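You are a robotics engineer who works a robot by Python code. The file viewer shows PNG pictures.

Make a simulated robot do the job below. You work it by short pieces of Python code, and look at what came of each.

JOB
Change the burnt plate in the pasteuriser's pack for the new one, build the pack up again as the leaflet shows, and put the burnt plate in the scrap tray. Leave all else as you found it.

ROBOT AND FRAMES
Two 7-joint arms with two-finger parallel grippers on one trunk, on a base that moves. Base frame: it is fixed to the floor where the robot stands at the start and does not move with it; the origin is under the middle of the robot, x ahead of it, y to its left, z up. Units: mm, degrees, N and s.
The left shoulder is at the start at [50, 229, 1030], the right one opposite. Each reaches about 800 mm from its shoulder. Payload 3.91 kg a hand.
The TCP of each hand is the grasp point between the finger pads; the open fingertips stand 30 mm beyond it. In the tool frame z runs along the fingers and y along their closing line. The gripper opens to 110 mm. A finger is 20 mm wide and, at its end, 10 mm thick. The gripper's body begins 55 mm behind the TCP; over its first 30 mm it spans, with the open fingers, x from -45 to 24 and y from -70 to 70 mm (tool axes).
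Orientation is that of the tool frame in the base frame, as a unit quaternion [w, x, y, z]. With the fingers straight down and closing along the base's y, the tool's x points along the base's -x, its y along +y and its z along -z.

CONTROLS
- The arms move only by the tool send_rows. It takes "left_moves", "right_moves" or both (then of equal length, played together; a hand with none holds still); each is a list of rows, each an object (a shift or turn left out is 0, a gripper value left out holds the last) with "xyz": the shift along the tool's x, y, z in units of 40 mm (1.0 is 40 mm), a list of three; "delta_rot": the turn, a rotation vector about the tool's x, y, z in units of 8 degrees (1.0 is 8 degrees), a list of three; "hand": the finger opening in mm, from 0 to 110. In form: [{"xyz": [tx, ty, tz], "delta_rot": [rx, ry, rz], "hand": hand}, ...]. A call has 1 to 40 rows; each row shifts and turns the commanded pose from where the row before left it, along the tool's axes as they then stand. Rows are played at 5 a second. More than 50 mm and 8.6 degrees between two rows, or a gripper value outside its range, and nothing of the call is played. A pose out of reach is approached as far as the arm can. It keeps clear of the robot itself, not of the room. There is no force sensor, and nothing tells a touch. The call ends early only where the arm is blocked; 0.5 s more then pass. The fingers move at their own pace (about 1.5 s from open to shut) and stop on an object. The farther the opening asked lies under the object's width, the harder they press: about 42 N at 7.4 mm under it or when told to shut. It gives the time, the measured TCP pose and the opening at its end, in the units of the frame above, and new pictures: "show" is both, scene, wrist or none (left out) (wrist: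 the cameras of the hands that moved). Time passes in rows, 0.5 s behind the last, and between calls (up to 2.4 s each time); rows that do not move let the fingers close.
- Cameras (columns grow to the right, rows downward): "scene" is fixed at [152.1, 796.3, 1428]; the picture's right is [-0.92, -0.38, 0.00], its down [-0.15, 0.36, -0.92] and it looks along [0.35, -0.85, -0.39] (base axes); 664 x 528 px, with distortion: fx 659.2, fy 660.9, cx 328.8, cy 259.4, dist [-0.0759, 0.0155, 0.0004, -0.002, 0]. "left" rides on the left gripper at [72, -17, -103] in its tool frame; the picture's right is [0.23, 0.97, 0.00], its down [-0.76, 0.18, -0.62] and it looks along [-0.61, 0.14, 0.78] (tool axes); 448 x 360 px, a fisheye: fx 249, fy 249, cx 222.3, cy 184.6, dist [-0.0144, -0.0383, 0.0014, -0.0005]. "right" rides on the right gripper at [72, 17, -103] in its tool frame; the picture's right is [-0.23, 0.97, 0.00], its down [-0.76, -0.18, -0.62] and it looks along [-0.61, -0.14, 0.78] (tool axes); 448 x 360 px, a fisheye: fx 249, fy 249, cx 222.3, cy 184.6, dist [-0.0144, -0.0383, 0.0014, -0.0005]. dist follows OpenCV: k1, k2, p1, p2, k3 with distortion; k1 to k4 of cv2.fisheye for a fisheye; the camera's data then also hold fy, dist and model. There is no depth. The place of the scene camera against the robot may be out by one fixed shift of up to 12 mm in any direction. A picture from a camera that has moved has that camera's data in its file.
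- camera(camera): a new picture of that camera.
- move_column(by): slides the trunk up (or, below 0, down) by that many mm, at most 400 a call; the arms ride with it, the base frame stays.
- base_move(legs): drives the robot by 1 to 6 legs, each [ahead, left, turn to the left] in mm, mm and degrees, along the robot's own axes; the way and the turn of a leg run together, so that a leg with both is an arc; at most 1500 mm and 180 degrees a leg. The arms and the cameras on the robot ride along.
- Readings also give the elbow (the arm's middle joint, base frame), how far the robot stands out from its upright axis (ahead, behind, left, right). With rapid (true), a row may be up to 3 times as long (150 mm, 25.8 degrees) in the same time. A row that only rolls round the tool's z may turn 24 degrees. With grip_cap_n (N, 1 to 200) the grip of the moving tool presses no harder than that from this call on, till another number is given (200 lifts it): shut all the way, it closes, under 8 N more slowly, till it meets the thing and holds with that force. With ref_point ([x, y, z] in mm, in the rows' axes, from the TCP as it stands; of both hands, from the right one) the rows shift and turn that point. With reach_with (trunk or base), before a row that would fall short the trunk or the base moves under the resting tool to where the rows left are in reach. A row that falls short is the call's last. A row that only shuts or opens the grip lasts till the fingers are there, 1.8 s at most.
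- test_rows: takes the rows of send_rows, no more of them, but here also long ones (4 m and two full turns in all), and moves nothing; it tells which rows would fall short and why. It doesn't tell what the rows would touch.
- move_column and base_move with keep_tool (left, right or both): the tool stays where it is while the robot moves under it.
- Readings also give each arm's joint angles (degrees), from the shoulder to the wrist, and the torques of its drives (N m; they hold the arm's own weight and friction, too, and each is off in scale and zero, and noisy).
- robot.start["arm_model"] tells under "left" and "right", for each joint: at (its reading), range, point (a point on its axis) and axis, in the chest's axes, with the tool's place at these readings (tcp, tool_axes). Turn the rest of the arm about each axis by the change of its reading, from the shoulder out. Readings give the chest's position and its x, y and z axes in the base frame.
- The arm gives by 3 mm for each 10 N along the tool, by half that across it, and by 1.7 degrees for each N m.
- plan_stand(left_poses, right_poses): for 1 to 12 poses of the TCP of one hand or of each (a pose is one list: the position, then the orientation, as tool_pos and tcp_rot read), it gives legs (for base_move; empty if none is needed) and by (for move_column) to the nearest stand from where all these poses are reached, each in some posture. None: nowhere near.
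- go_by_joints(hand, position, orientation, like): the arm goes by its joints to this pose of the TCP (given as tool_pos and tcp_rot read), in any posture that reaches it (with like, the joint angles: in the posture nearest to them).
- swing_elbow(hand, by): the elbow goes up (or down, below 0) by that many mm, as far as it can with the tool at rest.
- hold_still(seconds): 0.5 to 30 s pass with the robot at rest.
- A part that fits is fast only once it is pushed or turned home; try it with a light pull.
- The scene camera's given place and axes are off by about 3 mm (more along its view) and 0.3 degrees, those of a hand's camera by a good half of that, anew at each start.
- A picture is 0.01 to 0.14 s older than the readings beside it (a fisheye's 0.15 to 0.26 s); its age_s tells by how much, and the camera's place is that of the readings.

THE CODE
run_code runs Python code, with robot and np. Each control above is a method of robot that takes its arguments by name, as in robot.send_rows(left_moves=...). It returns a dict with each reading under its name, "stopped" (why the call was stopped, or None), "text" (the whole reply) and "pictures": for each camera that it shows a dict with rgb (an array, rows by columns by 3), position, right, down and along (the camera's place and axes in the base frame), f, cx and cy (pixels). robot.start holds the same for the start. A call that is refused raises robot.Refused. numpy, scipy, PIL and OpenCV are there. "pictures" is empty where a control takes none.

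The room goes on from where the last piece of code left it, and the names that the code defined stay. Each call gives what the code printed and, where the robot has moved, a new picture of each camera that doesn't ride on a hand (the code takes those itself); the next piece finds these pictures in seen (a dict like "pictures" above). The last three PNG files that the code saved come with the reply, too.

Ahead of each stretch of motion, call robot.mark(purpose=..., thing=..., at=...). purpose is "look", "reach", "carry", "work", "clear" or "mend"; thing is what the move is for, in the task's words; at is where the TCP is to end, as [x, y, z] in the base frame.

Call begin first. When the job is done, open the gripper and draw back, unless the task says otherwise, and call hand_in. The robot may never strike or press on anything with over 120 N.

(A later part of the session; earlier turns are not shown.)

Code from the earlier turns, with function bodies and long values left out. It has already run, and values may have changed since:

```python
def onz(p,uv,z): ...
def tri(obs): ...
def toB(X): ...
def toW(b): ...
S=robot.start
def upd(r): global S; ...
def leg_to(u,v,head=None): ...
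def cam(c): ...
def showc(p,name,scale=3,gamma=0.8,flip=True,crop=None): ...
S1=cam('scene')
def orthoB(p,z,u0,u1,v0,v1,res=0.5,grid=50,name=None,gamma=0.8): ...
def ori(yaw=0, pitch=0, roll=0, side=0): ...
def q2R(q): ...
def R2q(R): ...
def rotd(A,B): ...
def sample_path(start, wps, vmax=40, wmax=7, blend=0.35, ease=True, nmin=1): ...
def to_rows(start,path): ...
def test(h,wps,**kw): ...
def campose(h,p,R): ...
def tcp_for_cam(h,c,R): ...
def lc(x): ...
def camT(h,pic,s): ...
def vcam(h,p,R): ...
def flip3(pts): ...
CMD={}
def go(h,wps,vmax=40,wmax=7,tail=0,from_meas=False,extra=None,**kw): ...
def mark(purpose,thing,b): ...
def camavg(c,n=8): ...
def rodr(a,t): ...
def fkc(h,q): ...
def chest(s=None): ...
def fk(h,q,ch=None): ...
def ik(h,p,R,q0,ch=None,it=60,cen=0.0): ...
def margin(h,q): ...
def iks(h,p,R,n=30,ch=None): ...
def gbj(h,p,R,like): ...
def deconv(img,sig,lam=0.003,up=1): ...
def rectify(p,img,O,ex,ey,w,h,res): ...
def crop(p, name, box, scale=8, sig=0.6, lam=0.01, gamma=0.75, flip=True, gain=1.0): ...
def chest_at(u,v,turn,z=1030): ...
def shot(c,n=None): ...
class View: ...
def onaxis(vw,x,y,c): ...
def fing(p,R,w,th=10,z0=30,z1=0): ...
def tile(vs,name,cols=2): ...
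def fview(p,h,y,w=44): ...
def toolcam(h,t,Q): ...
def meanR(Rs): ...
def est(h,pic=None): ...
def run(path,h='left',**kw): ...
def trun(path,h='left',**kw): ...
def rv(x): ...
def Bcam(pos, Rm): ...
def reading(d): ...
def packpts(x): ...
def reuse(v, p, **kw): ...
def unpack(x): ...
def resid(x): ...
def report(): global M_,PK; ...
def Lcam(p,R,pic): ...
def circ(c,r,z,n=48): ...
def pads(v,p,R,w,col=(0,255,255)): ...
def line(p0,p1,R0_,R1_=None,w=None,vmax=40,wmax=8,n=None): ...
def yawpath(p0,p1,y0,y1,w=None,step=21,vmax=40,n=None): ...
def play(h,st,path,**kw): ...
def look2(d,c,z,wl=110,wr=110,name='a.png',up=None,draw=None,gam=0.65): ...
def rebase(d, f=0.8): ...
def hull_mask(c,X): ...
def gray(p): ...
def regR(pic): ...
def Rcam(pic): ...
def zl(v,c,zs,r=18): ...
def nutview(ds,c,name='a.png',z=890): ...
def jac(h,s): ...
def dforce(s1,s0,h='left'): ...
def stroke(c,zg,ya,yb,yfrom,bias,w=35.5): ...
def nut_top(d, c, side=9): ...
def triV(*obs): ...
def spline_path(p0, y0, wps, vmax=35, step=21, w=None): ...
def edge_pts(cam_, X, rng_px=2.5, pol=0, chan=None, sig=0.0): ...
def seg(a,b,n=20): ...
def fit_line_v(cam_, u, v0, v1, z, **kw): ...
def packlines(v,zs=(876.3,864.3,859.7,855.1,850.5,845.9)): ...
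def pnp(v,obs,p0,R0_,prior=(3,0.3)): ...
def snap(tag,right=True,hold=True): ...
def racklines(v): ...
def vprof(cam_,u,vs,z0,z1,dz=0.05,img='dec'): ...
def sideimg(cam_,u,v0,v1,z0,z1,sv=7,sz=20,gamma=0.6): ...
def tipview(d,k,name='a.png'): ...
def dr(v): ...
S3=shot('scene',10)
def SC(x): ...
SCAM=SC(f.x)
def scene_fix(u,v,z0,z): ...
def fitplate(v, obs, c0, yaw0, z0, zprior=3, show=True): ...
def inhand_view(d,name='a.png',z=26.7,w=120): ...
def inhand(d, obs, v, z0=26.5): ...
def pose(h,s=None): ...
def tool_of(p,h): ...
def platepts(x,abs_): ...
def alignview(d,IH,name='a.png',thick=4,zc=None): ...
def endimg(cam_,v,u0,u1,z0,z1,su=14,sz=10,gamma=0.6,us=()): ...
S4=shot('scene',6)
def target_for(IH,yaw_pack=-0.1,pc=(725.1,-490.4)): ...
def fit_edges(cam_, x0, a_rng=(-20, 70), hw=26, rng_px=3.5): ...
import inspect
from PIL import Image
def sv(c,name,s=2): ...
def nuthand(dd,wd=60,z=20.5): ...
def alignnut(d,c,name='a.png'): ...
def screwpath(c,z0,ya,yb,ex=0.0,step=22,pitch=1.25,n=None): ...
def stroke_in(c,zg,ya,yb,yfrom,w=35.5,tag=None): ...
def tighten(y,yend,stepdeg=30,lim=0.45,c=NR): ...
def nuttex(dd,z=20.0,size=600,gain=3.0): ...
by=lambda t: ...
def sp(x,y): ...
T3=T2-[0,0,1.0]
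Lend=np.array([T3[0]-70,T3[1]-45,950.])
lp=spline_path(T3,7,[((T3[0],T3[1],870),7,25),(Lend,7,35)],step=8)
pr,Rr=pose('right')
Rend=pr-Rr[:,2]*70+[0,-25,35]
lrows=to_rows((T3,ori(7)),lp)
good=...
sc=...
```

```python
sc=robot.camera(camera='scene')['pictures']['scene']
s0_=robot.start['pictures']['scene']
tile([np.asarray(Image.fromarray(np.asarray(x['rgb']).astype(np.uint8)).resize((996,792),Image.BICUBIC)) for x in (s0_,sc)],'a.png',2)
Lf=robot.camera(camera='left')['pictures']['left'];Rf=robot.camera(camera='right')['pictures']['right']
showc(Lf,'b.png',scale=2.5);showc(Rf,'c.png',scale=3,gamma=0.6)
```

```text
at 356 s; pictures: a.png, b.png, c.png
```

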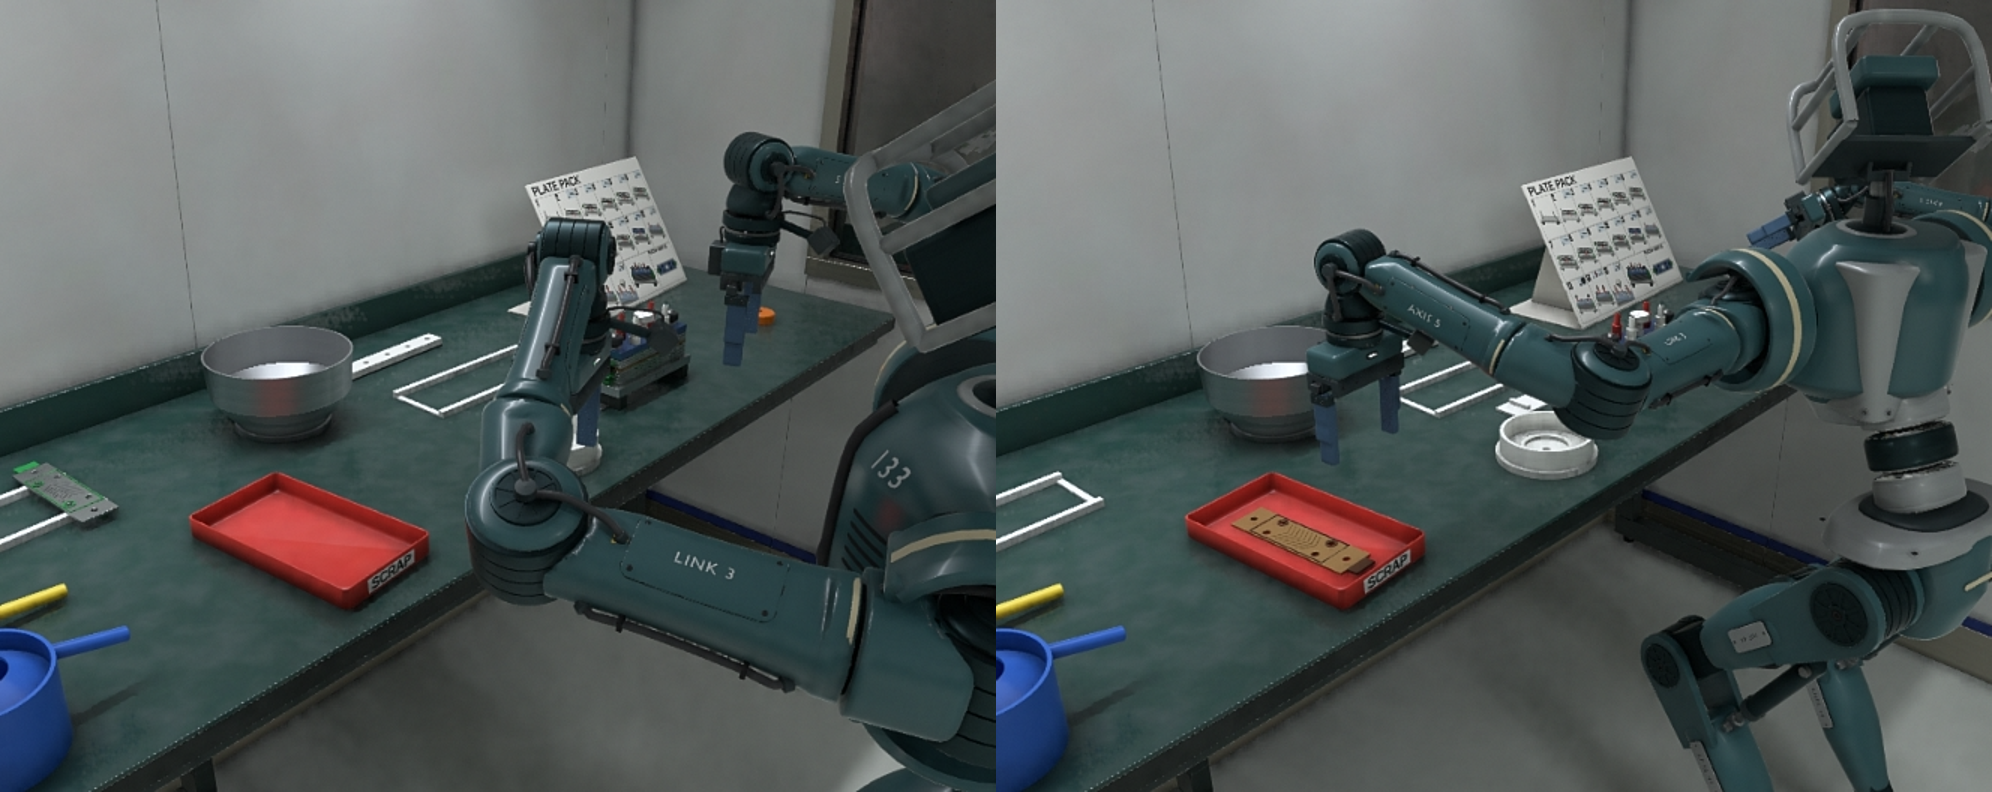

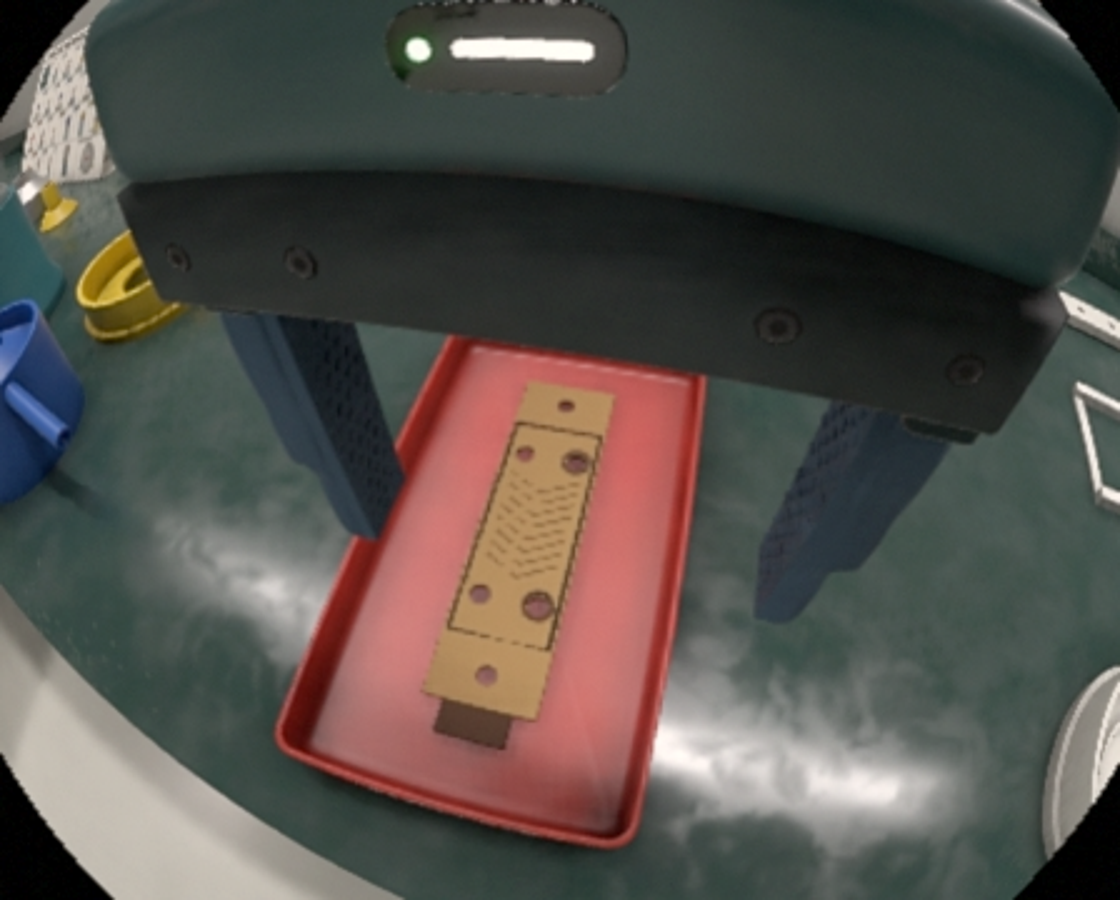

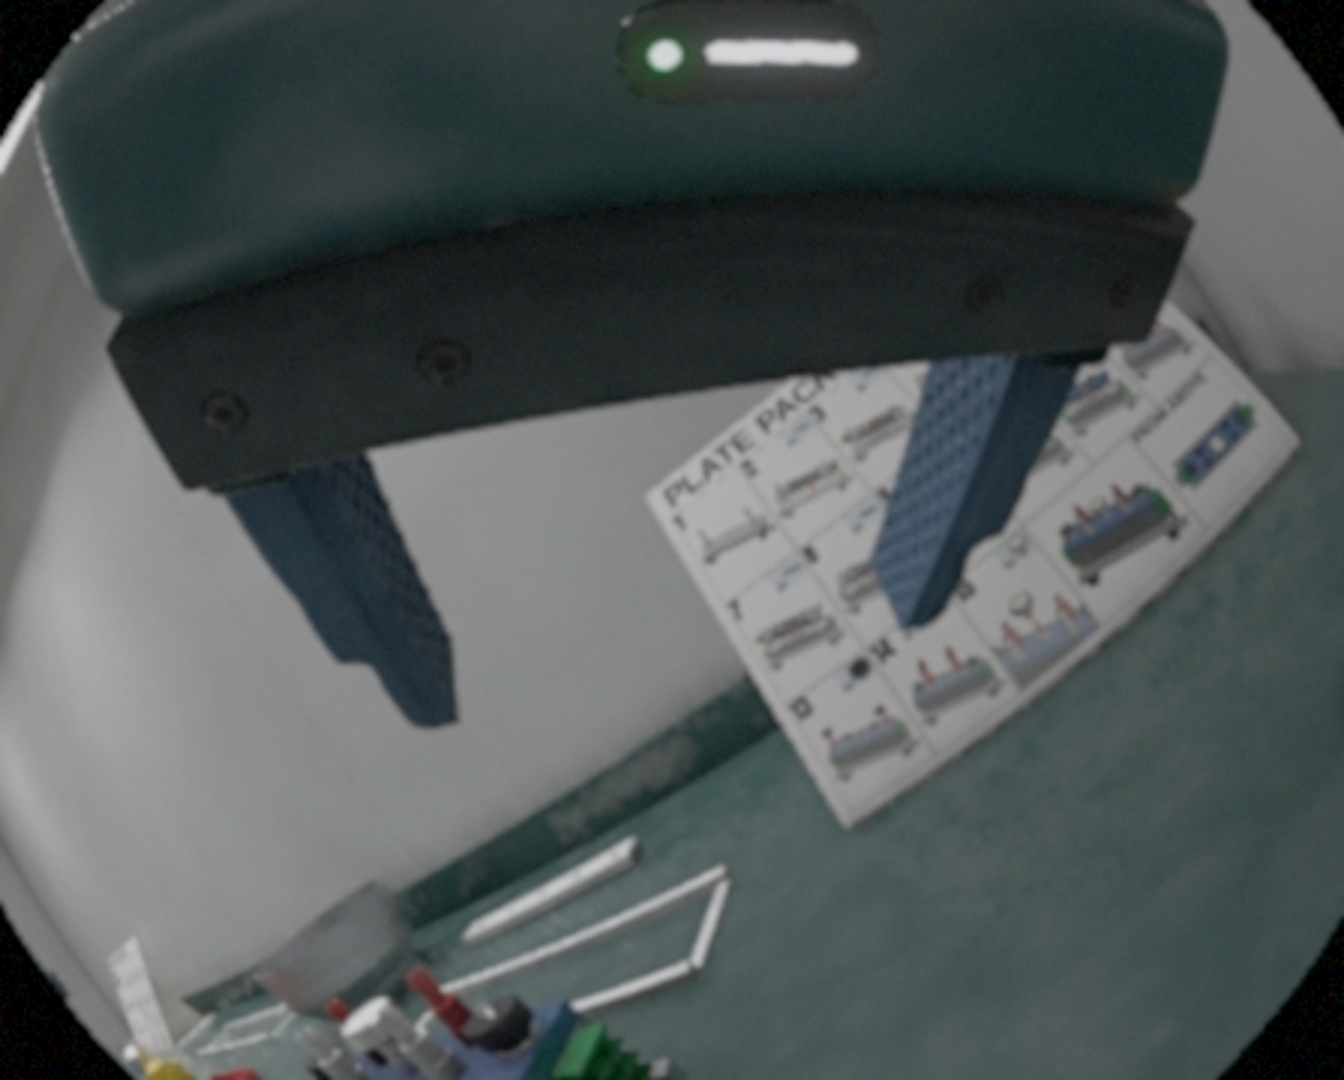

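```python
print(toB(onz(SCAM,np.array([510.,211.]),790)))
ims=[]
for x in (s0_,S1,S3,S4,sc):
    im=np.asarray(x['rgb']).astype(np.uint8)[150:290,430:590]
    ims.append(np.asarray(Image.fromarray(im).resize((400,350),Image.BICUBIC)))
tile(ims,'a.png',5)
print(pose('right')[0],toB(np.array(S['right_elbow'])))
```

```text
[ 737.79 -950.31  790.  ]
[ 659.43 -774.52  997.5 ] [  268.17 -1009.97  1033.2 ]
at 356 s; pictures: a.png
```

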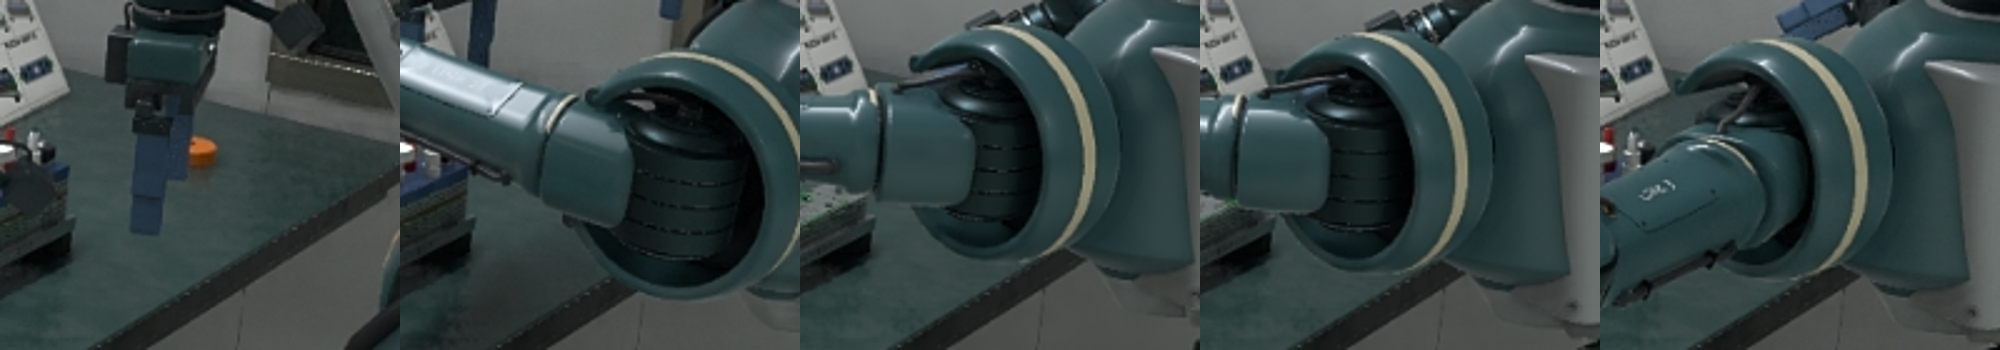

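Request:
hand_in()

```text
Handed in.
```

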